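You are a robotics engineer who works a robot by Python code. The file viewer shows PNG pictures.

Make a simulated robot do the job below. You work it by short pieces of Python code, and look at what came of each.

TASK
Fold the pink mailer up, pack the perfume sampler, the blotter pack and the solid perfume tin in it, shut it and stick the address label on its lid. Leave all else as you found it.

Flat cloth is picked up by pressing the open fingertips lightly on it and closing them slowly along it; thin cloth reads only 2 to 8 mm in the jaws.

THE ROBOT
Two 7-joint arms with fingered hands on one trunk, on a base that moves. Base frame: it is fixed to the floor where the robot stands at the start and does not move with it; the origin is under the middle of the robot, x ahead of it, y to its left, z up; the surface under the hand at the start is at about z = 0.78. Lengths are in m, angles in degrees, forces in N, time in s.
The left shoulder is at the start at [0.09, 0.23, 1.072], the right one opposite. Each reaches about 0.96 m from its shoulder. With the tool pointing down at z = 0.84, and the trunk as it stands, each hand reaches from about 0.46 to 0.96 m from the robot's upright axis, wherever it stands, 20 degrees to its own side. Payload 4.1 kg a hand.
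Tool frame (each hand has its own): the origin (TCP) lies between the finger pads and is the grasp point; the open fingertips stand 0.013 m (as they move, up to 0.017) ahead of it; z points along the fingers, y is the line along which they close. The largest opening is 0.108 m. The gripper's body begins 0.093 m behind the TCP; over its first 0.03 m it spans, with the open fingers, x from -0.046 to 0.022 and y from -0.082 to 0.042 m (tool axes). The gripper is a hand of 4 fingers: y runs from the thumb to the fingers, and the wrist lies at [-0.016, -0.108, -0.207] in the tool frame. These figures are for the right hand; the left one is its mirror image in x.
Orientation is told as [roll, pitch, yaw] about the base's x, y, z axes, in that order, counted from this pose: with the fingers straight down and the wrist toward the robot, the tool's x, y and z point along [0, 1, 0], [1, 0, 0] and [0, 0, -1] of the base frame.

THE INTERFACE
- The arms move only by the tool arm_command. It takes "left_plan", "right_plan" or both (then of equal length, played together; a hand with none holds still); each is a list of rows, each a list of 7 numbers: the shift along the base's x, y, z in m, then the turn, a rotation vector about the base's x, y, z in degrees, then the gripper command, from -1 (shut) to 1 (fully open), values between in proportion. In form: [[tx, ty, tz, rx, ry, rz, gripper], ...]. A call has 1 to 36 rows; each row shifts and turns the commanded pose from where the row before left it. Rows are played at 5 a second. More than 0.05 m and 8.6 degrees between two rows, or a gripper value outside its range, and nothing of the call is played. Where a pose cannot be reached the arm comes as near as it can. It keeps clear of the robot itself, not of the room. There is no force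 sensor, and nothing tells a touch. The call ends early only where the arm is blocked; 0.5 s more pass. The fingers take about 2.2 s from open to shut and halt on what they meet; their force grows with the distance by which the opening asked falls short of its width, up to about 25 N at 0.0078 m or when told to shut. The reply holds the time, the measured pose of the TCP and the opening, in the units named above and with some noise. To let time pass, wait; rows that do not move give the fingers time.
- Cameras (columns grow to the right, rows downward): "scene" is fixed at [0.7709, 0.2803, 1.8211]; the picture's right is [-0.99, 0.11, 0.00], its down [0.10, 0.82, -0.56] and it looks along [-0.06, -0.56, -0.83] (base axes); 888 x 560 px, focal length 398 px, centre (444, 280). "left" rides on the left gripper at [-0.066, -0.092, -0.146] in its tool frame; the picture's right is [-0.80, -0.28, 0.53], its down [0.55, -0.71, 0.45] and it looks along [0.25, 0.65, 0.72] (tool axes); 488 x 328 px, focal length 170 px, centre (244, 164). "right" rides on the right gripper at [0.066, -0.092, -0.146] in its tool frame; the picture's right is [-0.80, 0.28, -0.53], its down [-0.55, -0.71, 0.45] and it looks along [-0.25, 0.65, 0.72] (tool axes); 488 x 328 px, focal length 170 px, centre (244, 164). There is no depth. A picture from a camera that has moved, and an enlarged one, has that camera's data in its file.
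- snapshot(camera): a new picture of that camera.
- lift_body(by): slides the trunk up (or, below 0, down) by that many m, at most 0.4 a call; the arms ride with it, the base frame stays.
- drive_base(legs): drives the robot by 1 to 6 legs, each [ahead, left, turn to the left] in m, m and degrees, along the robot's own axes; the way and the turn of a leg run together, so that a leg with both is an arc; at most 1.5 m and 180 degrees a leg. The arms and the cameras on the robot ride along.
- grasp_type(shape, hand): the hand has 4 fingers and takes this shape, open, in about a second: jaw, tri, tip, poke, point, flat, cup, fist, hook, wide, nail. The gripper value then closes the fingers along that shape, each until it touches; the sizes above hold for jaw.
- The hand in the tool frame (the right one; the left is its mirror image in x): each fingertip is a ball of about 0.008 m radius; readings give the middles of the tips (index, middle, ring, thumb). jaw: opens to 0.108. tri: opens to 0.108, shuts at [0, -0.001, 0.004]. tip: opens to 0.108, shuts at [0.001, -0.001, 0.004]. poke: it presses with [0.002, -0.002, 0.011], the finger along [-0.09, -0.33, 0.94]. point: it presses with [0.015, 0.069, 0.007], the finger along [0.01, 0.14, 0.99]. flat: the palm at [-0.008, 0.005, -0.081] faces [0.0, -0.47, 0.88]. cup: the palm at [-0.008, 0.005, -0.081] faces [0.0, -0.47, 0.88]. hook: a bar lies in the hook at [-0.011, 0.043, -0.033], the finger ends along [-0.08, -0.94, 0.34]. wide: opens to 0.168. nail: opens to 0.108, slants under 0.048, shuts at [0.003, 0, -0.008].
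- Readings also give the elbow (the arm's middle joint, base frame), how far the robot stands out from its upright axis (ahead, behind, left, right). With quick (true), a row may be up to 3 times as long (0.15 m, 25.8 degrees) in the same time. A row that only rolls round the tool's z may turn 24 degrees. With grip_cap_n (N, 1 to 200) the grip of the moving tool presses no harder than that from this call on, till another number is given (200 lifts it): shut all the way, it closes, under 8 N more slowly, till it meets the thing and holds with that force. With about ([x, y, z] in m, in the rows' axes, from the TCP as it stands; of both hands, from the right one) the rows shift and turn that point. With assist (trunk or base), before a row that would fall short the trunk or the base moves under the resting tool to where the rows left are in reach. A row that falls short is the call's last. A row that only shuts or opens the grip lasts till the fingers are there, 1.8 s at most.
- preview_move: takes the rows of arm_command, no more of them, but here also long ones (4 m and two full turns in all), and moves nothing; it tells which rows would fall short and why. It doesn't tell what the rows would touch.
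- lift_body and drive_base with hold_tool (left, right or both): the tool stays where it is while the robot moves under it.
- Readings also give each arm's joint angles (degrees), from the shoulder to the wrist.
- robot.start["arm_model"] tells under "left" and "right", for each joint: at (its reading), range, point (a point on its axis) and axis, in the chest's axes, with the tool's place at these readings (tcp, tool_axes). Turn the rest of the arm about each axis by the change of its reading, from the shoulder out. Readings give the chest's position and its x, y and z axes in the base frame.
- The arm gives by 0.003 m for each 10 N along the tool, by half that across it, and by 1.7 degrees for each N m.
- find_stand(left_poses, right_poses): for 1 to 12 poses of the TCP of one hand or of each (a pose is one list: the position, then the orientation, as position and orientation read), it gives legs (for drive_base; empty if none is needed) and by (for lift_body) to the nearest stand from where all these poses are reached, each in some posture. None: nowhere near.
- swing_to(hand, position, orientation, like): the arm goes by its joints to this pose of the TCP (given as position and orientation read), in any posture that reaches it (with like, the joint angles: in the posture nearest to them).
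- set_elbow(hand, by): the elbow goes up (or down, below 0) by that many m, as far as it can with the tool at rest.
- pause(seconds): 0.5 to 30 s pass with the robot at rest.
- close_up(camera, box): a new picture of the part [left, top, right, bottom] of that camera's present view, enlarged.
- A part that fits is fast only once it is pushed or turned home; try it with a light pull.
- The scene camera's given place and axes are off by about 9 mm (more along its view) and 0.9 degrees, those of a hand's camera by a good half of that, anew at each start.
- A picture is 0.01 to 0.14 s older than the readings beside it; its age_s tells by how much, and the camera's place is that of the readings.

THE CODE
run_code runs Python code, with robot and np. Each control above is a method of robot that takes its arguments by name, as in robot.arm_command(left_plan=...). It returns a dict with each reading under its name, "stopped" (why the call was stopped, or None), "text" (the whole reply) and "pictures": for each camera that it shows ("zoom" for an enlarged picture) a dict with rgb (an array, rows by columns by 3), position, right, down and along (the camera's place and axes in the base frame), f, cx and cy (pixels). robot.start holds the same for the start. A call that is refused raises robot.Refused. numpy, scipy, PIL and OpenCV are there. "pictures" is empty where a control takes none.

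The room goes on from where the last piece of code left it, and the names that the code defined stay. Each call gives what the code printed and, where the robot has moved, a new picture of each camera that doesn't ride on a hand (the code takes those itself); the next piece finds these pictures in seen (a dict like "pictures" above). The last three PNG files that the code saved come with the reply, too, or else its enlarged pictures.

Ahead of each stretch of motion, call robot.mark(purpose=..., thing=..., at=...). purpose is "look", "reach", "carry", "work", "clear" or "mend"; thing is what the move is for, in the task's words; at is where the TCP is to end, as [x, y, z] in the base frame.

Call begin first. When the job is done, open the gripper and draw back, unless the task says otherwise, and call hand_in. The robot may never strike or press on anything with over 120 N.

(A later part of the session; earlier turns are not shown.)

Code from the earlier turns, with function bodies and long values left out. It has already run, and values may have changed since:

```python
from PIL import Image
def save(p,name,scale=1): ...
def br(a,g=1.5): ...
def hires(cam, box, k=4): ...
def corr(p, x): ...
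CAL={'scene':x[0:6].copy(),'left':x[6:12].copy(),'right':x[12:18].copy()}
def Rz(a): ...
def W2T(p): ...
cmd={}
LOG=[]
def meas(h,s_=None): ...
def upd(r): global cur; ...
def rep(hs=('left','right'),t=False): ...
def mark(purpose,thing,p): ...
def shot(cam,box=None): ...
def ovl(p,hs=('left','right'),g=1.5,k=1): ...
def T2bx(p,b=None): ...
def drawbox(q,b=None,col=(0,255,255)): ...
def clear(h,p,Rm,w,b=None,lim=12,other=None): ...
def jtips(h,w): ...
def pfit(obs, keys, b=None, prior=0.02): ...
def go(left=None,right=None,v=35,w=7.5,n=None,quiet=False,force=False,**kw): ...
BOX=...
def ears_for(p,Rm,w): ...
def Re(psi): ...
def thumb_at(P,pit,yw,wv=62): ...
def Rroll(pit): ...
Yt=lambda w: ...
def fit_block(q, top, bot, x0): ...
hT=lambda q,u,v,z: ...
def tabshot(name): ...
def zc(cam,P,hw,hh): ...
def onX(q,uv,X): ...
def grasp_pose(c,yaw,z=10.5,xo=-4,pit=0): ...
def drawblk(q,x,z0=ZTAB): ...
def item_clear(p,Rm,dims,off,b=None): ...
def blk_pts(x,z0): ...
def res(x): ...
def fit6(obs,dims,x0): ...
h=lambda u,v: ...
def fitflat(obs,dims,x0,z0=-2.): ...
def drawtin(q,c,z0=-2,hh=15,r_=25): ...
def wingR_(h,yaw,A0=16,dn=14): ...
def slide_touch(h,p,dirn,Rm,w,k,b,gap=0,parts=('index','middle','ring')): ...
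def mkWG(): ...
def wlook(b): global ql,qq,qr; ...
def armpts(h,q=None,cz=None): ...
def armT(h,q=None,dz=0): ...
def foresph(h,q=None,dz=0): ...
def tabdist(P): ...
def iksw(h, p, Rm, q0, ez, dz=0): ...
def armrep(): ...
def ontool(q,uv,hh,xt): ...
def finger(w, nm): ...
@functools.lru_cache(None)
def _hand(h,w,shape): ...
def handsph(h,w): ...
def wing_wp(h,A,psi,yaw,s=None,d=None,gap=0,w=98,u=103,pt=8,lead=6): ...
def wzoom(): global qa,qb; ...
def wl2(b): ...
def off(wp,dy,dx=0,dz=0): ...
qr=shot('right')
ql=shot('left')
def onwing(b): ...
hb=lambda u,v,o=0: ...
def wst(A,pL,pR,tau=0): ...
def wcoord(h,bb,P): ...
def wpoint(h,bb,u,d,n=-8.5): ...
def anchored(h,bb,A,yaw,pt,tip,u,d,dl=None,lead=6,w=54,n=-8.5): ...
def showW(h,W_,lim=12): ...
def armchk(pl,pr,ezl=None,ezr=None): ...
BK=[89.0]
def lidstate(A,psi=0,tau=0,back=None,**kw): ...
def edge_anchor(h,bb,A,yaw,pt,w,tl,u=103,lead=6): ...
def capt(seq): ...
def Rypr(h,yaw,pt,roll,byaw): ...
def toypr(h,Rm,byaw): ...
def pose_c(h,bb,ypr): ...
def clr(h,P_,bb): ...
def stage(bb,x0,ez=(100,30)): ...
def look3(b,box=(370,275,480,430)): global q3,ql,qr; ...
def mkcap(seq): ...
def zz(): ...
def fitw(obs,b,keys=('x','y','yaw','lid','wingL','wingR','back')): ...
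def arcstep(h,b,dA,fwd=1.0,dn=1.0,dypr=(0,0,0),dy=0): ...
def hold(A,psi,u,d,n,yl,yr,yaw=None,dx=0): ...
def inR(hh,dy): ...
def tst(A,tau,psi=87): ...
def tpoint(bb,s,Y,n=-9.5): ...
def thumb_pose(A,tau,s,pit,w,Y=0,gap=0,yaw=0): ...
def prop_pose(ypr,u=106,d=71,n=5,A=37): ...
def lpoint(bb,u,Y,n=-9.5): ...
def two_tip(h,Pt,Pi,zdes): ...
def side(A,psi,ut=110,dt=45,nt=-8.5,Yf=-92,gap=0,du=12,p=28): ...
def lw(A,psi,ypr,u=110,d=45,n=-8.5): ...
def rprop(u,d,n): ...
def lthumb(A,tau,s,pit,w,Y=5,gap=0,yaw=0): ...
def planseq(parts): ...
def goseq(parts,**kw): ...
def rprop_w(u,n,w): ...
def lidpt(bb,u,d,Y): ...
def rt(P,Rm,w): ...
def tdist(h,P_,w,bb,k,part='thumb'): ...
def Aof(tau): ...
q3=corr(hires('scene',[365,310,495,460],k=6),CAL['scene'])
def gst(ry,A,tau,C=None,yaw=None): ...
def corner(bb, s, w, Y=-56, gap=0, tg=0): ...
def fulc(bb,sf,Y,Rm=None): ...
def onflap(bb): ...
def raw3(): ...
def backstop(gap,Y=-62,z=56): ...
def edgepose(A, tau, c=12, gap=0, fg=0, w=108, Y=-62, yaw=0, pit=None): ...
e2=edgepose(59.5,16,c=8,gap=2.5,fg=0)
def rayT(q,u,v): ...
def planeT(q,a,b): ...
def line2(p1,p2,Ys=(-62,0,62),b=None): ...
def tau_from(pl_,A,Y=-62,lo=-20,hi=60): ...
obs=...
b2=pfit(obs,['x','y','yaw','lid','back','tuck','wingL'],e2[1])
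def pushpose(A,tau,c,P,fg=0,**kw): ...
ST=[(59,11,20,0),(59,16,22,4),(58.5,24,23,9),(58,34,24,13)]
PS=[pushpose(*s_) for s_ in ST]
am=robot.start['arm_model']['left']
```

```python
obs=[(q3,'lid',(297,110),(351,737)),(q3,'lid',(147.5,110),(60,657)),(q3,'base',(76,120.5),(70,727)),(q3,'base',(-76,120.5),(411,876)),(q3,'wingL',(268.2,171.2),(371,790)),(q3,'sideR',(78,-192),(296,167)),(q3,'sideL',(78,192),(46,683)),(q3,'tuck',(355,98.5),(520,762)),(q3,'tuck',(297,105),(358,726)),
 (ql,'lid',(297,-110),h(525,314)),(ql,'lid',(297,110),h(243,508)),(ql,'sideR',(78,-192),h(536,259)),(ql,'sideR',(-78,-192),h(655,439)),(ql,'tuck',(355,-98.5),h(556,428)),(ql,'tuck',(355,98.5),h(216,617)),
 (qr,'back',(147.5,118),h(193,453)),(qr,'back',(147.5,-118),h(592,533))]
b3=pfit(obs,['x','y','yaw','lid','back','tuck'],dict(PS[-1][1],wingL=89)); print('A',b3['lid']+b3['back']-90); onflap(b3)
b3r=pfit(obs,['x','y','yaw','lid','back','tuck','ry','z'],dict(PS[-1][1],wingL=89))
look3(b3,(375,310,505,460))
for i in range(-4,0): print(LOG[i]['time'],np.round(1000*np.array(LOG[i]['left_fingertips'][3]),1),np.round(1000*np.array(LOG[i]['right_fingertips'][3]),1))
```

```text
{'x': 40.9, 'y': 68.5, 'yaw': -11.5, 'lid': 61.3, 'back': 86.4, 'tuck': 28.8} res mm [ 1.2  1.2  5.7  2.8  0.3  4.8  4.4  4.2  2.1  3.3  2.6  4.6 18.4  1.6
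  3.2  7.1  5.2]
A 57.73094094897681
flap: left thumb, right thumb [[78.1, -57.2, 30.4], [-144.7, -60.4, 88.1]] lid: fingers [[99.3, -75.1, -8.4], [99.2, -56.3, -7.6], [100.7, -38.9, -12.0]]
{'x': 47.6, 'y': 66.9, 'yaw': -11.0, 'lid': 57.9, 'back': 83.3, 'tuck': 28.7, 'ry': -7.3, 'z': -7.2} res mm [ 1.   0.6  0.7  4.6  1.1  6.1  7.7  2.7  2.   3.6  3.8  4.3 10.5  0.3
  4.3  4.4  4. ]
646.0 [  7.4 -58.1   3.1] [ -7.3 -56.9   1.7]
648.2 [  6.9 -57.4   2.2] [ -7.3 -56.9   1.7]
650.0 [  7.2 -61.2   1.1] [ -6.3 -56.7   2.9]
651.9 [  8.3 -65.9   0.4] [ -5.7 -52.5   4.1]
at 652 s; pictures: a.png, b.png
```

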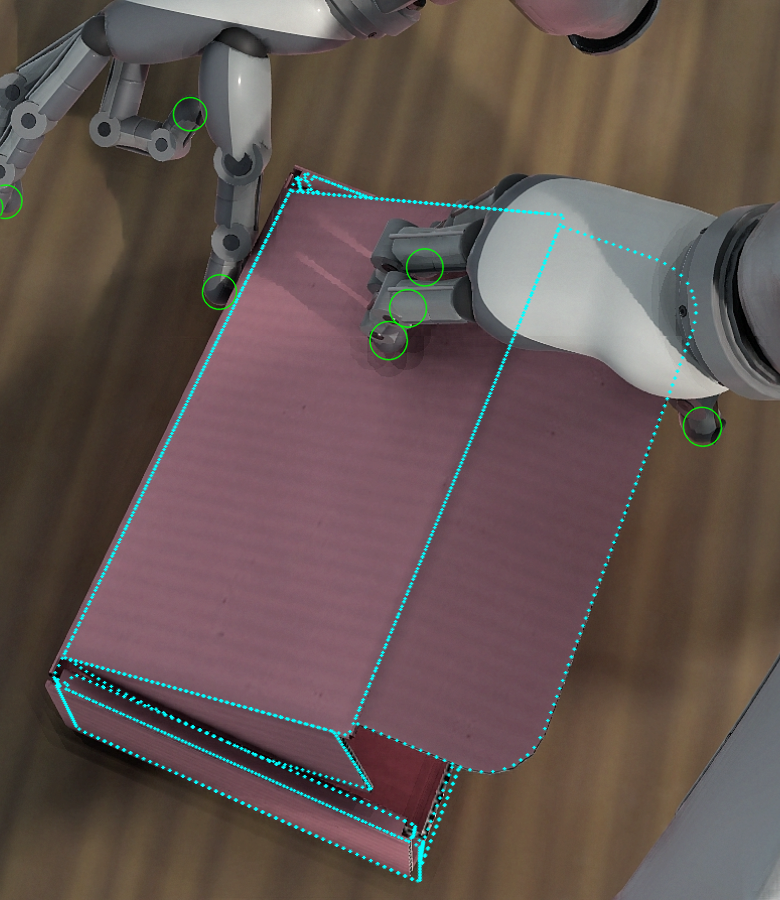

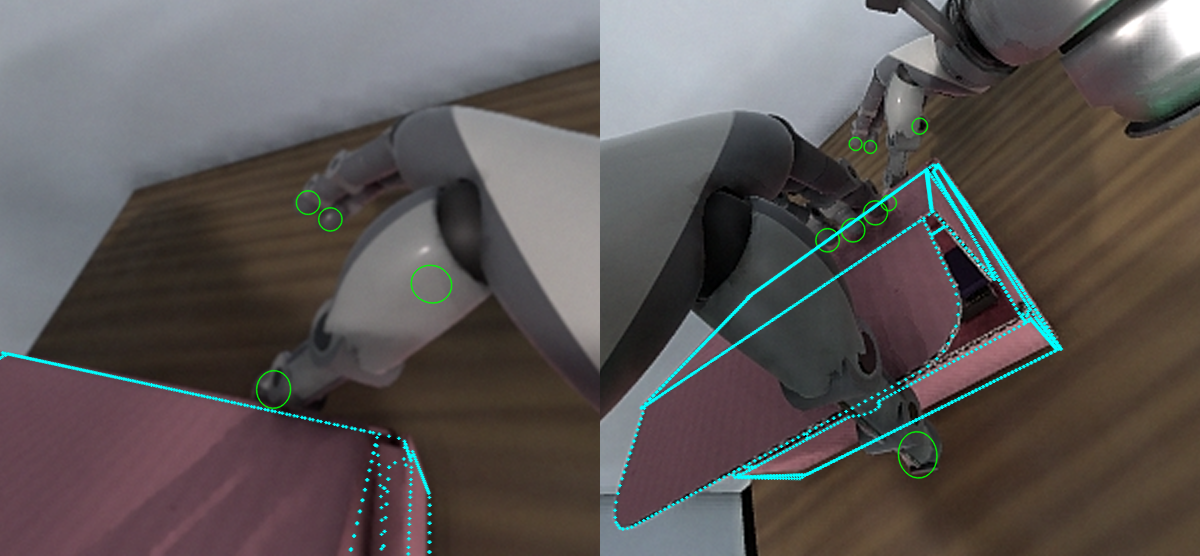

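```python
print(np.round(cmd['left'][0],1))
ST=[(58,30,30,14),(56,42,30,14),(54,54,30,13),(52,66,30,12),(50,78,30,10),(48,90,30,9),(47,100,30,8),(46,110,30,8)]
PS=[pushpose(*s_) for s_ in ST]
for s_,e in zip(ST,PS):
    ps0=edgepose(*s_[:3])[0]
    print(s_,np.round(e[0][0],1),round(e[2],1),round(e[3]),np.round(T2bx(e[0][0]+e[0][1]@jtips('left',108)[3]),1),clear('left',ps0[0],ps0[1],108,e[1],lim=12,other=(*cmd['right'],100)),armchk(e[0],cmd['right'])[-70:])
```

```text
[-27.7  16.4 126. ]
(58, 30, 30, 14) [-27.6  17.4 125.2] -5.6 100 [-117.2  -57.3  116.8] index/lid 1, thumb/tuck 0 , 135] qL [76, 42, -95, 139, 25, -89, 108] table 230 61 each other 244
(56, 42, 30, 14) [-22.8  16.4 122. ] -9.7 97 [-111.5  -57.3  109.3] index/lid 1, thumb/tuck 0 , 135] qL [76, 42, -98, 138, 19, -89, 110] table 214 61 each other 244
(54, 54, 30, 13) [-17.2  15.3 118.5] -13.2 93 [-104.9  -57.3  102.3] index/lid 1, thumb/tuck 0  135] qL [76, 41, -102, 137, 13, -89, 113] table 200 61 each other 242
(52, 66, 30, 12) [-10.   13.8 114.5] -15.5 86 [-96.9 -57.3  95.9] index/lid 1, thumb/tuck 0  135] qL [77, 41, -104, 136, 10, -89, 114] table 188 61 each other 238
(50, 78, 30, 10) [ -2.2  12.2 110.1] -16.6 78 [-88.5 -57.3  90.4] index/lid 1, thumb/tuck 0 , 135] qL [77, 40, -105, 134, 9, -88, 115] table 180 61 each other 231
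(48, 90, 30, 9) [  7.6  10.2 105. ] -15.7 66 [-78.8 -57.3  86.2] thumb/front 11, index/lid 1, thumb/tuck 0  135] qL [77, 40, -104, 132, 10, -86, 114] table 177 61 each other 222
(47, 100, 30, 8) [16.   8.5 99.5] -14.2 54 [-70.7 -57.3  82.2] thumb/front 6, index/lid 1, thumb/tuck 0  135] qL [77, 40, -104, 130, 12, -84, 113] table 176 61 each other 213
(46, 110, 30, 8) [25.7  6.5 93.9] -11.3 41 [-61.6 -57.3  79.6] thumb/front 7, index/lid 1, thumb/tuck 0  135] qL [77, 40, -102, 128, 16, -81, 111] table 180 61 each other 201
at 652 s; pictures: none, as the robot has not moved
```

```python
mark('work','pink mailer tuck flap',PS[3][0][0])
go(left=[off(e[0],-1) for e in PS[1:4]],n=6)
bb=dict(PS[3][1]); bb['x']+=3
look3(bb,(375,310,505,460)); onflap(bb); rep(t=True)
```

```text
left t=653.6 pos [-12.3  11.  117.1] err [-2.2 -1.8  2.6] [ 0.   0.2 -0.5] w 0.1017 q [71, 41, -98, 137, 9, -92, 108]
flap: left thumb, right thumb [[80.2, -60.6, 26.8], [-57.2, -65.5, 154.5]] lid: fingers [[83.5, -77.8, -10.8], [83.5, -58.4, -9.3], [86.2, -41.0, -13.1]]
left t=653.6 pos [-12.3  11.  117.1] err [-2.2 -1.8  2.6] [ 0.   0.2 -0.5] w 0.1017 q [71, 41, -98, 137, 9, -92, 108]
   tips [[45.2, -10.7, 129.7], [48.2, 8.6, 128.5], [51.9, 25.6, 133.2], [-65.9, 29.6, 100.5]] tool [[-9.2, 61.9, 3.9], [10.2, 60.5, 4.7], [27.6, 61.8, 0.2], [6.9, -58.7, 1.1]]
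right t=653.6 pos [172.2 -20.7  58. ] err [ 1.3  0.  -0.2] [-0.1  0.2  0.2] w 0.0981 q [45, 42, -70, 98, 1, -31, 133]
   tips [[230.9, -24.0, 62.9], [227.2, -34.7, 48.4], [150.9, -82.6, 71.5], [110.8, -11.5, 52.2]] tool [[9.4, 58.1, 4.3], [-8.9, 56.8, 3.8], [-27.4, -7.9, -60.5], [-7.1, -61.9, 0.4]]
at 658 s; pictures: scene, a.png, b.png
```

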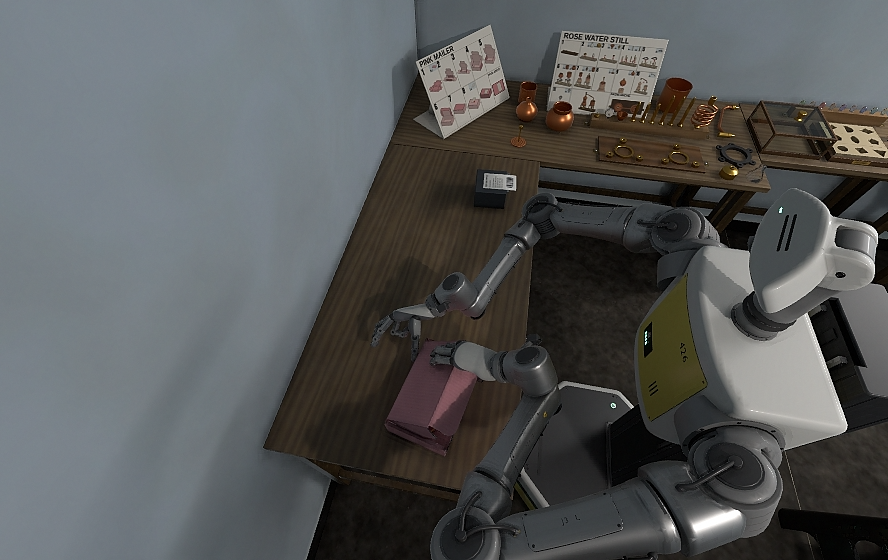

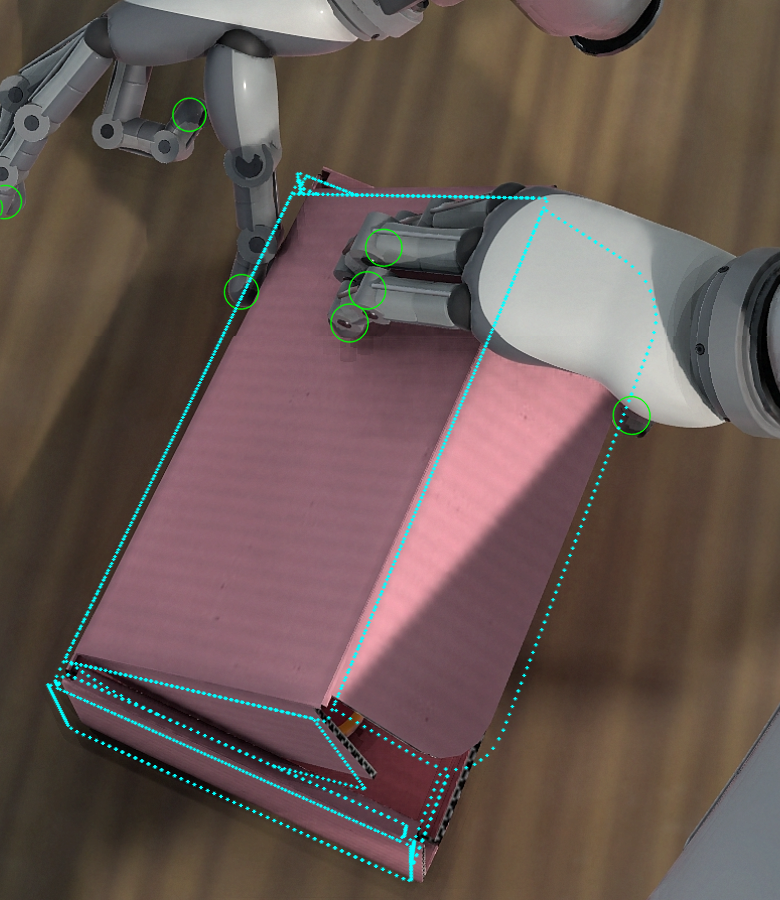

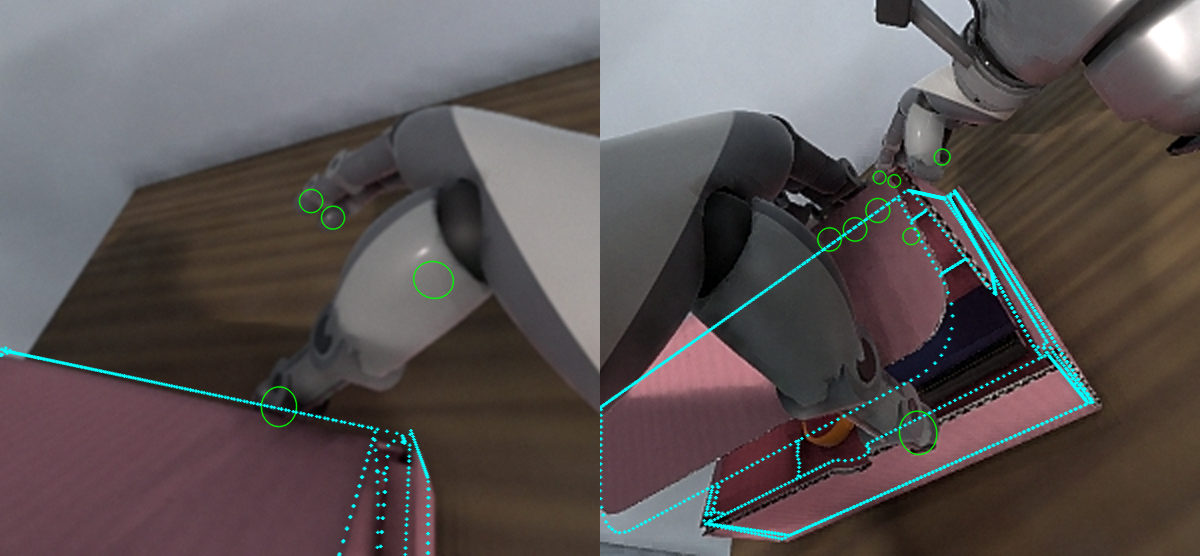

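```python
for i in range(5):
    r=robot.snapshot(camera='left')
    if 'left_fingertips' in r: print(r['time'],np.round(1000*np.array(r['left_fingertips'][3]),1),np.round(1000*np.array(r['right_fingertips'][3]),1),np.round(W2T(r['left_position']),1),np.round(W2T(r['right_position']),1))
    else: print(r['text'][:300])
upd(r)
look3(bb,(375,310,505,460)); raw3()
```

```text
taken
taken
taken
taken
taken
Traceback (most recent call last):
  File "code296", line 6, in look3
    q3=corr(hires('scene',list(box),k=6),CAL['scene']); q=ovl(q3,g=1.8); drawbox(q,b); save(q,'a.png')
                                                          ~~~^^^^^^^^^^
  File "code23", line 10, in ovl
    for P in tips(h):
             ~~~~^^^
  File "code12", line 8, in tips
    p,Rm=meas(h,s_); return p+1000*np.array(s_[h+'_fingertips'])@Rm.T
         ~~~~^^^^^^
  File "code12", line 4, in meas
    return W2T(s_[h+'_position']),RT.T@ori2R(s_[h+'_orientation'])
               ~~^^^^^^^^^^^^^^^
KeyError: 'left_position'
at 664 s; pictures: 1686_zoom.png, 1687_zoom.png
```

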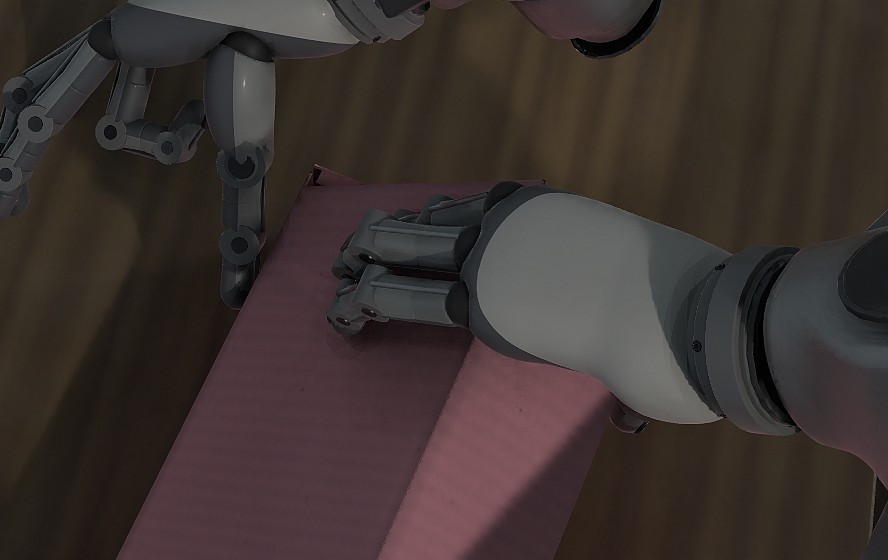

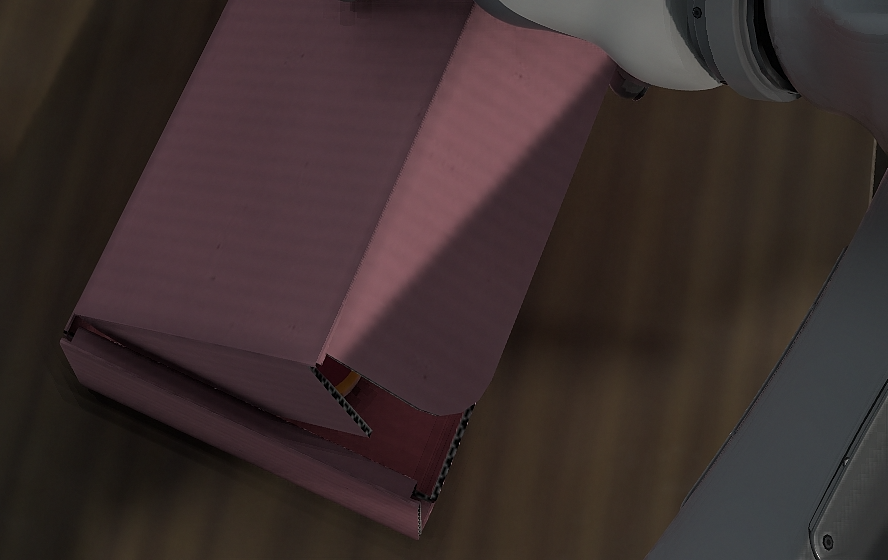

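```python
LOG.pop(); cur=LOG[-1]
ims=[]
for i in range(6):
    s_=shot('scene',[400,335,490,395]); ims.append(br(s_['rgb'],1.8)[::2,::2])
Image.fromarray(np.vstack([np.hstack(ims[:3]),np.hstack(ims[3:])])).save('d.png')
look3(bb,(375,310,505,460)); Image.fromarray(br(q3['rgb'],1.8)).save('a.png'); save(ovl(ql,k=2,hs=()),'b.png'); Image.open('d.png').save('c.png')
```

```text
at 674 s; pictures: a.png, b.png, c.png
```

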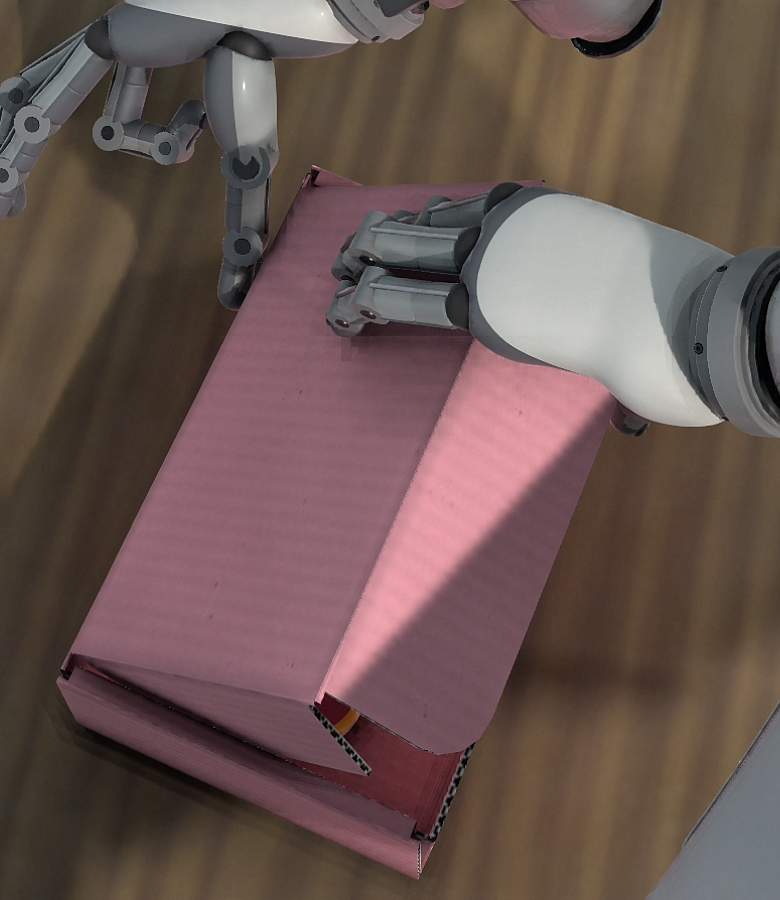

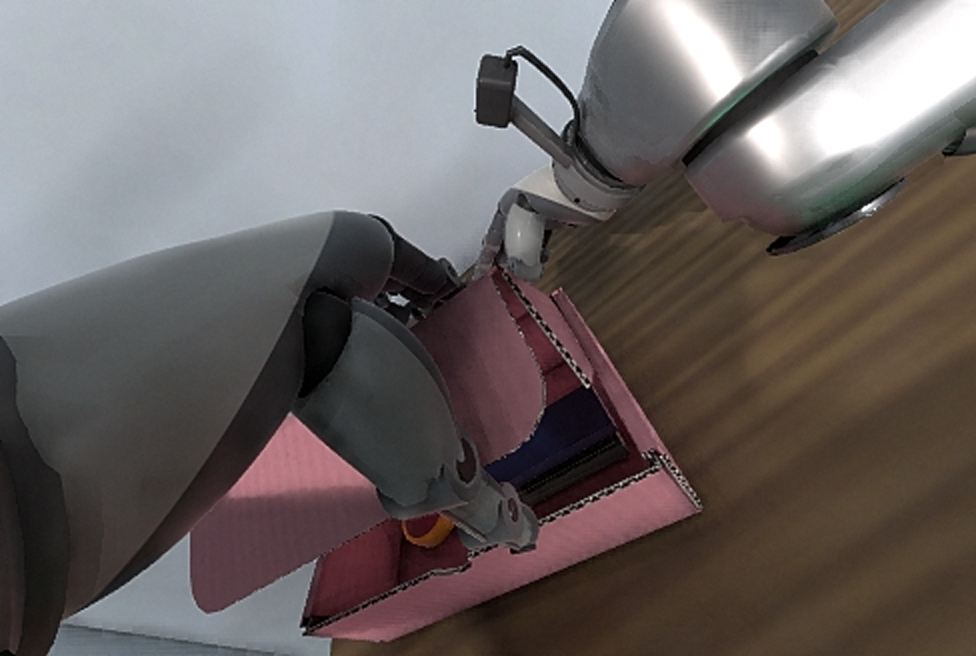

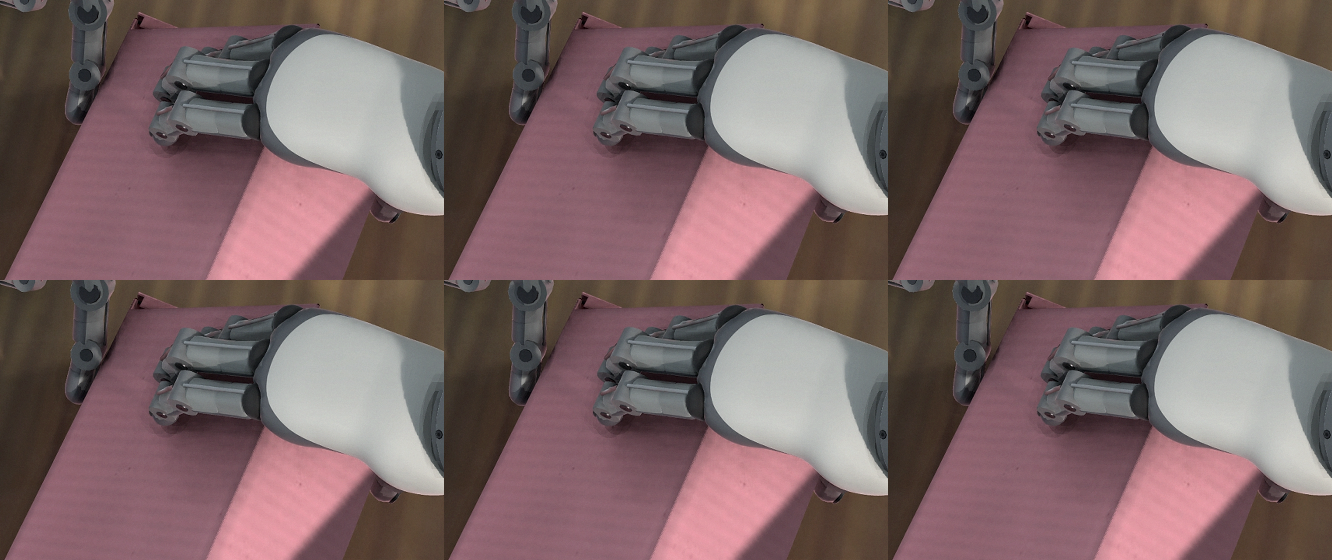

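```python
obs=[(q3,'lid',(297,110),(319,702)),(q3,'lid',(147.5,110),(72,654)),(q3,'base',(76,120.5),(80,723)),(q3,'base',(-76,120.5),(419,878)),(q3,'wingL',(268.2,171.2),(369,774)),(q3,'sideR',(78,-192),(315,165)),(q3,'sideL',(78,192),(57,680)),(q3,'tuck',(355,98.5),(466,750)),(q3,'tuck',(297,105),(325,692)),(q3,'lid',(297,-110),(543,182)),
 (ql,'lid',(297,-110),h(500,268)),(ql,'wingR',(268.2,-171.2),h(588,385)),(ql,'front',(-147,118),h(305,628)),(ql,'base',(-76,-120.5),h(702,510)),(ql,'tuck',(355,-98.5),h(543,408)),(ql,'tuck',(355,98.5),h(196,600)),(ql,'front',(-147,11),h(428,572)),(ql,'front',(-147,-11),h(470,553))]
b4=pfit(obs,['x','y','yaw','lid','back','tuck','front','wingL','wingR'],dict(bb,wingL=89)); print('A',b4['lid']+b4['back']-90); onflap(b4)
q=ovl(q3,g=1.8); drawbox(q,b4); save(q,'a.png'); q=ovl(ql,k=2); drawbox(q,b4); save(q,'b.png')
p_,R_=meas('left'); print('edge in tool',np.round((tpoint(b4,64.6,-60,0)-p_)@R_,1),'crease',np.round((tpoint(b4,0,-60,0)-p_)@R_,1)); print(clear('left',p_,R_,108,b4,lim=15))
```

```text
{'x': 39.6, 'y': 67.0, 'yaw': -12.3, 'lid': 47.3, 'back': 89.7, 'tuck': 71.6, 'front': 87.5, 'wingL': 88.2, 'wingR': 88.3} res mm [2.1 0.9 1.7 2.  0.5 2.4 1.2 3.1 2.5 0.9 1.3 0.5 2.3 0.6 2.  4.  6.6 0.8]
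A 47.045274967043156
flap: left thumb, right thumb [[88.5, -59.1, 32.7], [-47.6, -61.5, 162.0]] lid: fingers [[80.5, -74.7, -6.8], [80.6, -55.3, -5.2], [83.8, -37.9, -8.6]]
edge in tool [  5.9 -43.  -36.3] crease [  5.7  19.9 -51.1]
index/lid -3, thumb/tuck -2
at 674 s; pictures: a.png, b.png
```

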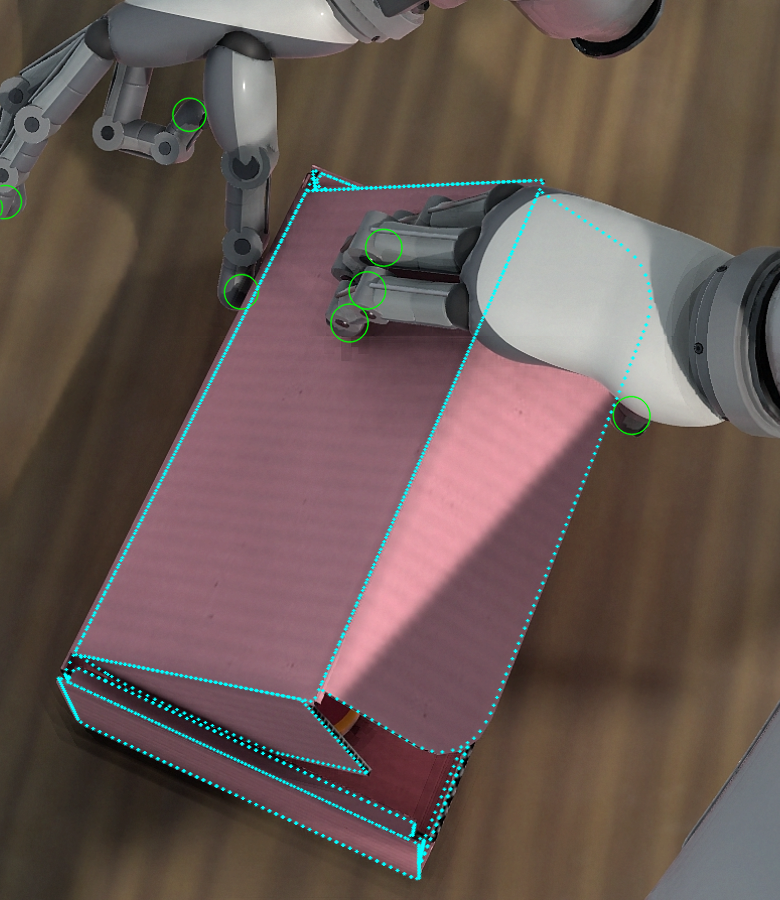

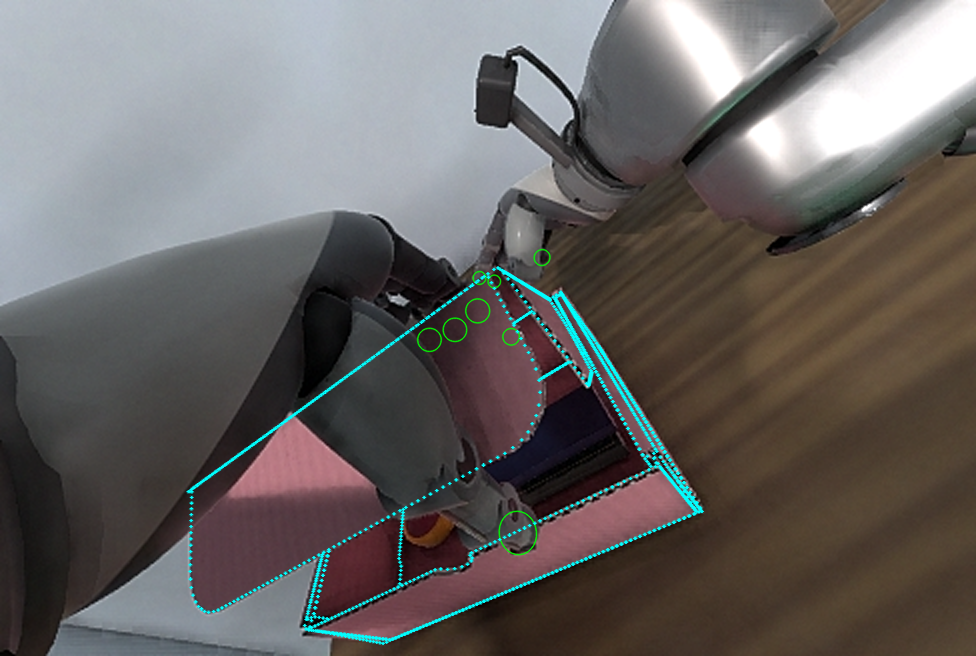

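```python
BOX.update(x=b4['x'],y=b4['y'],yaw=b4['yaw'],front=87.5); BK[0]=89.7
e0=edgepose(47.5,71.6,c=38,gap=-1,fg=-2,Y=-60); print('model now',np.round(e0[0][0],1),round(e0[2],1),'meas',np.round(meas('left')[0],1),'cmd',np.round(cmd['left'][0],1))
for s_ in [(47.5,80,38),(47.5,88,38),(47,94,38),(47,100,38),(46,94,38),(46,100,38),(47,94,42)]:
    e=edgepose(*s_,gap=-1,fg=-2,Y=-60); print(s_,np.round(e[0][0],1),round(e[2],1),round(e[3]),np.round(T2bx(e[0][0]+e[0][1]@jtips('left',108)[3]),1),clear('left',e[0][0],e[0][1],108,e[1],lim=12,other=(*cmd['right'],100)))
```

```text
model now [-12.1  16.  117.7] -16.9 meas [-12.3  11.  117.1] cmd [-10.   12.8 114.5]
(47.5, 80, 38) [ -6.4  14.7 111.2] -18.4 76 [-90.4 -53.9  89.6] index/lid -1, thumb/tuck -1
(47.5, 88, 38) [ -0.4  13.4 105. ] -19.1 68 [-84.  -53.9  82.8] thumb/front 5, index/lid -1, thumb/tuck -1
(47, 94, 38) [  4.8  12.3 101.3] -18.5 61 [-78.9 -53.9  79.7] thumb/front 1, index/lid -1, thumb/tuck -1
(47, 100, 38) [ 9.9 11.2 96.8] -17.9 54 [-73.8 -53.9  75.8] thumb/front -1, index/lid -1, thumb/tuck -1
(46, 94, 38) [  5.3  12.2 103. ] -17.5 61 [-78.7 -53.9  82.4] thumb/front 4, index/lid -1, thumb/tuck -1
(46, 100, 38) [10.4 11.  98.4] -16.9 54 [-73.7 -53.9  78.4] thumb/front 1, index/lid -1, thumb/tuck -1
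(47, 94, 42) [ 5.8 12.8 98.9] -20.5 61 [-77.2 -53.2  75.4] thumb/front -3, index/lid -1, thumb/tuck -1
at 674 s; pictures: none, as the robot has not moved
```

```python
c0=cmd['left']; WP=[]
for s_ in [(47.3,82,38),(46.5,92,38)]:
    e=edgepose(*s_,gap=-1,fg=-2,Y=-60); WP.append((c0[0]+e[0][0]-e0[0][0],e[0][1]@e0[0][1].T@c0[1],None))
mark('work','pink mailer tuck flap',WP[-1][0])
go(left=WP,right=[(cmd['right'][0],None,None)],n=4,grip_cap_n=22)
bb=e[1]
q3=corr(hires('scene',[375,310,505,460],k=6),CAL['scene']); ql=shot('left')
q=ovl(q3,g=1.8); drawbox(q,bb); save(q,'a.png'); save(ovl(ql,k=2,hs=()),'b.png'); onflap(bb); rep(t=True)
```

```text
left t=676.1 pos [  5.9   9.  103.2] err [ 0.4 -0.4  2.7] [ 0.2 -0.1 -0.5] w 0.1017 q [70, 40, -99, 133, 6, -89, 108]
right t=676.1 pos [170.8 -19.1  59.5] err [-0.   1.6  1.3] [-0.   0.3  0.2] w 0.0987 q [45, 42, -70, 98, 1, -31, 133]
flap: left thumb, right thumb [[95.9, -57.5, 25.4], [9.2, -59.6, 171.1]] lid: fingers [[59.2, -72.8, -9.4], [59.3, -53.4, -7.7], [62.7, -36.1, -11.1]]
left t=676.1 pos [  5.9   9.  103.2] err [ 0.4 -0.4  2.7] [ 0.2 -0.1 -0.5] w 0.1017 q [70, 40, -99, 133, 6, -89, 108]
   tips [[63.0, -12.6, 117.3], [66.0, 6.6, 116.2], [69.5, 23.6, 121.0], [-47.5, 27.2, 84.0]] tool [[-9.2, 61.9, 3.9], [10.2, 60.5, 4.7], [27.6, 61.8, 0.2], [6.6, -59.2, 2.2]]
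right t=676.1 pos [170.8 -19.1  59.5] err [-0.   1.6  1.3] [-0.   0.3  0.2] w 0.0987 q [45, 42, -70, 98, 1, -31, 133]
   tips [[229.5, -22.5, 64.3], [225.8, -33.1, 49.8], [149.5, -81.1, 73.0], [114.8, -10.3, 52.4]] tool [[9.4, 58.1, 4.3], [-8.9, 56.8, 3.8], [-27.4, -7.9, -60.5], [-7.8, -56.6, 1.8]]
at 679 s; pictures: scene, a.png, b.png
```

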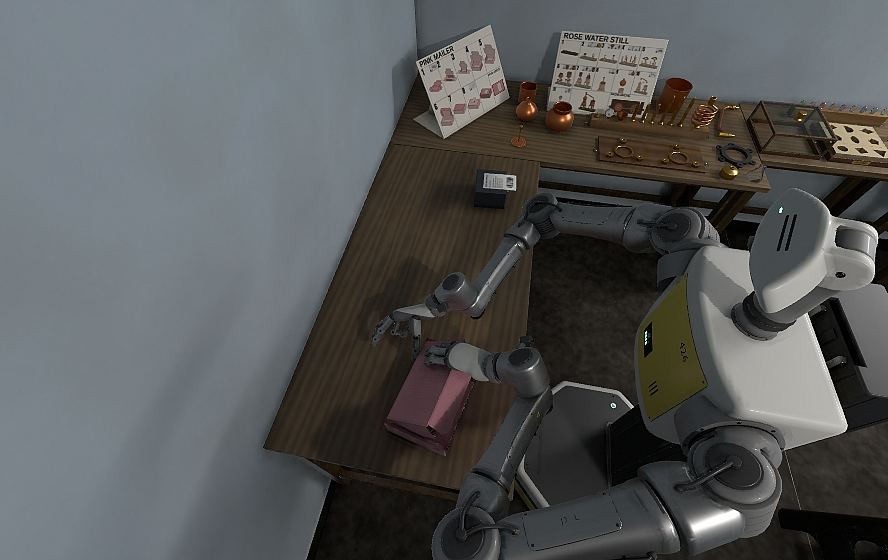

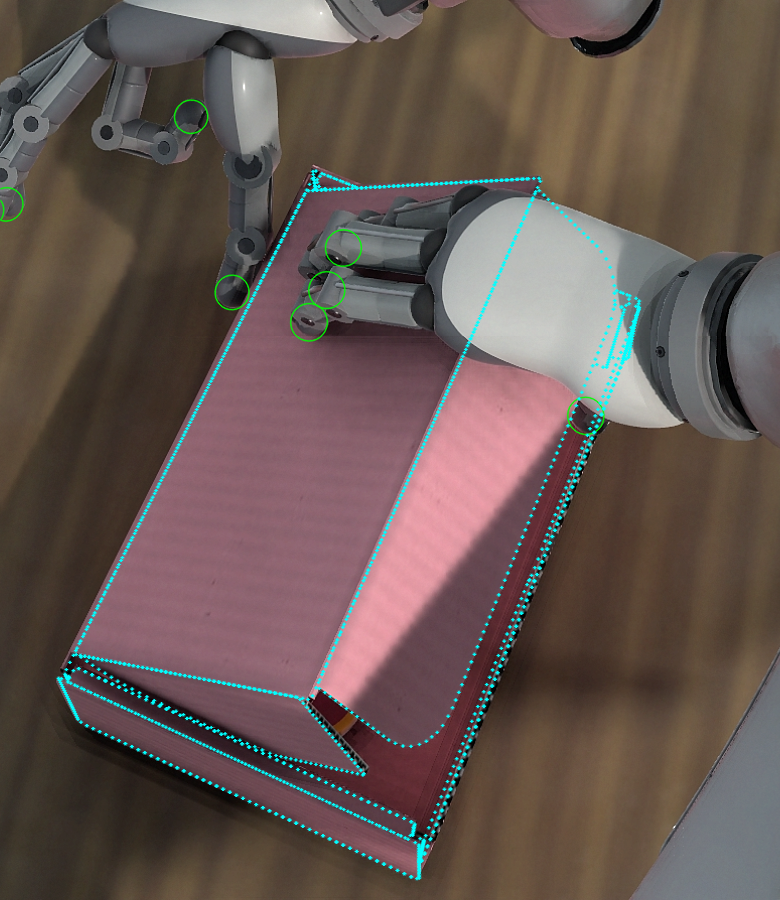

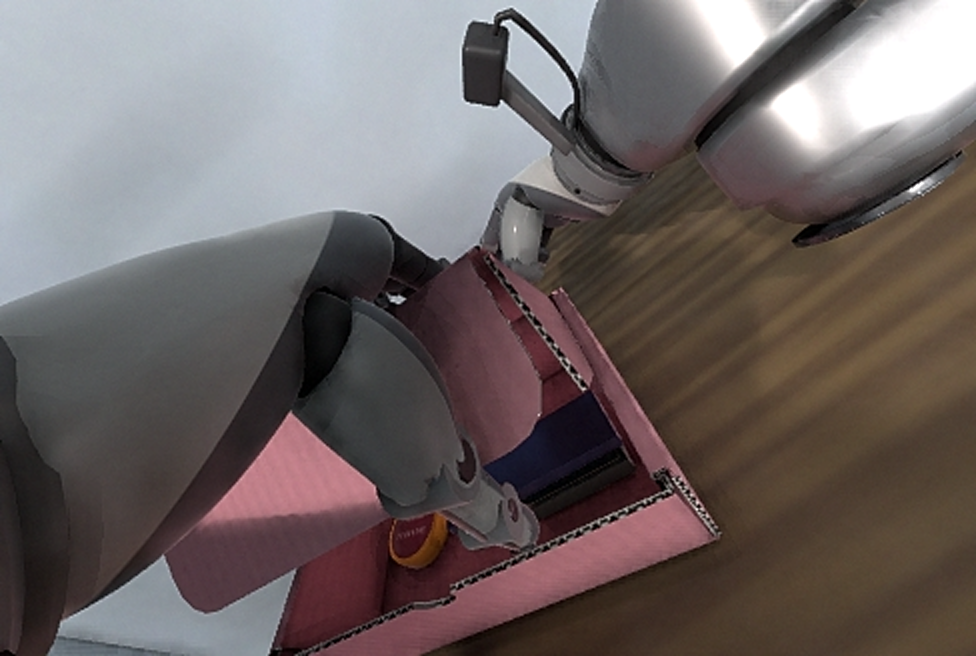

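```python
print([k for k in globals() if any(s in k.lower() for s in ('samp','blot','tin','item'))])
s1=shot('left',[180,170,350,300]); save(ovl(s1,hs=(),g=2.2),'a.png'); print(s1['rgb'].shape)
for nm_,uv in [('black front right',(632,470)),('black front left',(527,510)),('blue front right',(620,443)),('blue back right',(593,393)),('tin front',(425,566))]:
    print(nm_,[np.round(T2bx(hT(ql,*h(*uv),z))).tolist() for z in (0,15,30,45)])
```

```text
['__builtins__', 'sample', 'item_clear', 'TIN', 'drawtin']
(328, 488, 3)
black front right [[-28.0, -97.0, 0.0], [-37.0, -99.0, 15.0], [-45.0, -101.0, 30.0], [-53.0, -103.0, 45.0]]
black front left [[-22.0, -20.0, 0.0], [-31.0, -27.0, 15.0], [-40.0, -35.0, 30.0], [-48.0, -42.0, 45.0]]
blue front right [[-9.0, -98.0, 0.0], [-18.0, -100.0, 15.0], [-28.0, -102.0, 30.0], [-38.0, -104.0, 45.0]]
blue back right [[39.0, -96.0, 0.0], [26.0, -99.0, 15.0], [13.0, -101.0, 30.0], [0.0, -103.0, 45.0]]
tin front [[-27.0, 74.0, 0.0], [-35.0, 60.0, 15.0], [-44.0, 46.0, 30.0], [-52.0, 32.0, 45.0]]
at 681 s; pictures: a.png
```

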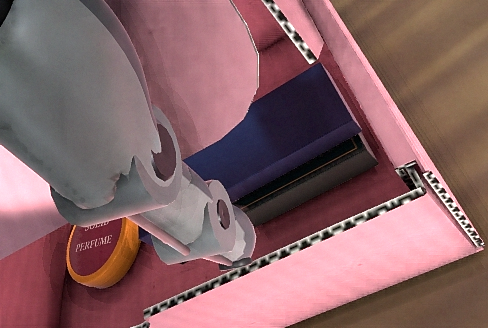

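```python
def pit_of(Rm):
    y=Rz(BOX['yaw']).T@Rm[:,1]; return -np.degrees(np.arctan2(y[2],y[0]))
def cpose(A,tau,s,w,tg=0,gap=-0.5,Y=-56):
    bb=tst(A,tau); ps,u=corner(bb,s,w,Y,gap,tg); return ps,bb,u
for a_ in [(50,55,54,66,6),(52,70,52,66,0),(54,85,49,66,0),(56,98,46,66,0),(58,108,44,66,0),(63,108,44,66,0),(69,108,44,66,0),(71,108,40,66,0)]:
    ps,bb,u=cpose(*a_); print(a_,np.round(ps[0]),'pit %.1f u %.0f'%(pit_of(ps[1]),u),np.round(T2bx(ps[0]+ps[1]@jtips('left',a_[3])[3])),'tip',np.round(T2bx(tpoint(bb,64.6,0,0))[[0,2]]),clear('left',ps[0],ps[1],a_[3],bb,lim=10,other=(*cmd['right'],100)),armchk(ps,cmd['right'])[-68:])
for a_ in [(46.5,92,38,-1),(47,75,36,0),(48,58,32,2),(49,55,15,6),(50,55,-8,5)]:
    e=edgepose(a_[0],a_[1],c=a_[2],gap=a_[3],fg=-1,Y=-64); print(a_,np.round(e[0][0]),round(e[2],1),round(e[3]),np.round(T2bx(e[0][0]+e[0][1]@jtips('left',108)[3])))
print(np.round(cmd['left'][0]),pit_of(cmd['left'][1]))
```

```text
(50, 55, 54, 66, 6) [-26.  20. 165.] pit 6.3 u 125 [-94. -56. 167.] tip [-101.  149.] index/lid -0, thumb/tuck 7  133] qL [68, 40, -71, 136, 47, -97, 91] table 290 62 each other 254
(52, 70, 52, 66, 0) [-22.  19. 148.] pit -4.8 u 116 [-91. -56. 142.] tip [-96. 128.] index/lid -0, thumb/tuck 1  133] qL [69, 42, -82, 139, 28, -94, 98] table 253 62 each other 254
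(54, 85, 49, 66, 0) [-16.  18. 136.] pit -9.1 u 105 [-84. -56. 127.] tip [-87. 109.] index/lid -0, thumb/tuck 1 133] qL [69, 42, -88, 138, 20, -92, 101] table 227 62 each other 248
(56, 98, 46, 66, 0) [ -9.  16. 126.] pit -10.0 u 93 [-76. -56. 116.] tip [-76.  95.] index/lid -0, thumb/tuck 1 133] qL [69, 41, -91, 136, 18, -90, 102] table 214 62 each other 239
(58, 108, 44, 66, 0) [ -3.  15. 118.] pit -10.0 u 84 [-70. -56. 109.] tip [-66.  86.] index/lid -0, thumb/tuck 1 133] qL [69, 41, -92, 135, 17, -89, 102] table 206 62 each other 232
(63, 108, 44, 66, 0) [ -7.  16. 109.] pit -15.0 u 84 [-73. -56.  96.] tip [-67.  74.] index/lid -0, thumb/tuck 1  133] qL [70, 41, -98, 135, 8, -89, 107] table 181 62 each other 235
(69, 108, 44, 66, 0) [-10.  17.  97.] pit -21.0 u 84 [-75. -56.  80.] tip [-67.  59.] thumb/front 2, index/lid -0, thumb/tuck 1 33] qL [71, 40, -106, 134, -2, -91, 114] table 151 62 each other 235
(71, 108, 40, 66, 0) [-10.  17.  95.] pit -19.5 u 82 [-75. -56.  79.] tip [-66.  54.] thumb/front 1, index/lid -0, thumb/tuck 1 133] qL [71, 40, -105, 134, 0, -90, 113] table 154 62 each other 233
(46.5, 92, 38, -1) [  3.   9. 104.] -18.8 64 [-80. -58.  82.]
(47, 75, 36, 0) [-11.  11. 118.] -17.3 83 [-95. -58.  98.]
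(48, 58, 32, 2) [-24.  13. 132.] -12.2 97 [-109.  -59.  117.]
(49, 55, 15, 6) [-30.  12. 143.] -3.9 102 [-116.  -62.  136.]
(50, 55, -8, 5) [-27.   8. 152.] 8.9 98 [-113.  -65.  159.]
[  5.   9. 101.] -16.737367723674367
at 681 s; pictures: none, as the robot has not moved
```

```python
WP=[]
for a_ in [(46.5,75,36,0),(47,60,32,3),(47,55,12,7)]:
    e=edgepose(a_[0],a_[1],c=a_[2],gap=a_[3],fg=-0.5,Y=-62); WP.append(off(e[0],0,0,-2.5))
mark('work','pink mailer tuck flap',WP[-1][0])
go(left=WP,v=9)
bb=e[1]; look3(bb,(375,310,505,460)); onflap(bb)
```

```text
left t=684.0 pos [-28.6  13.  149.2] err [-1.   0.2  2.2] [ 0.   0.1 -0.1] w 0.1067 q [78, 43, -88, 140, 37, -89, 104]
flap: left thumb, right thumb [[86.5, -60.8, 7.0], [-94.2, -59.0, 141.5]] lid: fingers [[103.0, -76.6, -8.5], [103.2, -57.5, -8.1], [105.6, -39.8, -11.2]]
at 684 s; pictures: scene, a.png, b.png
```

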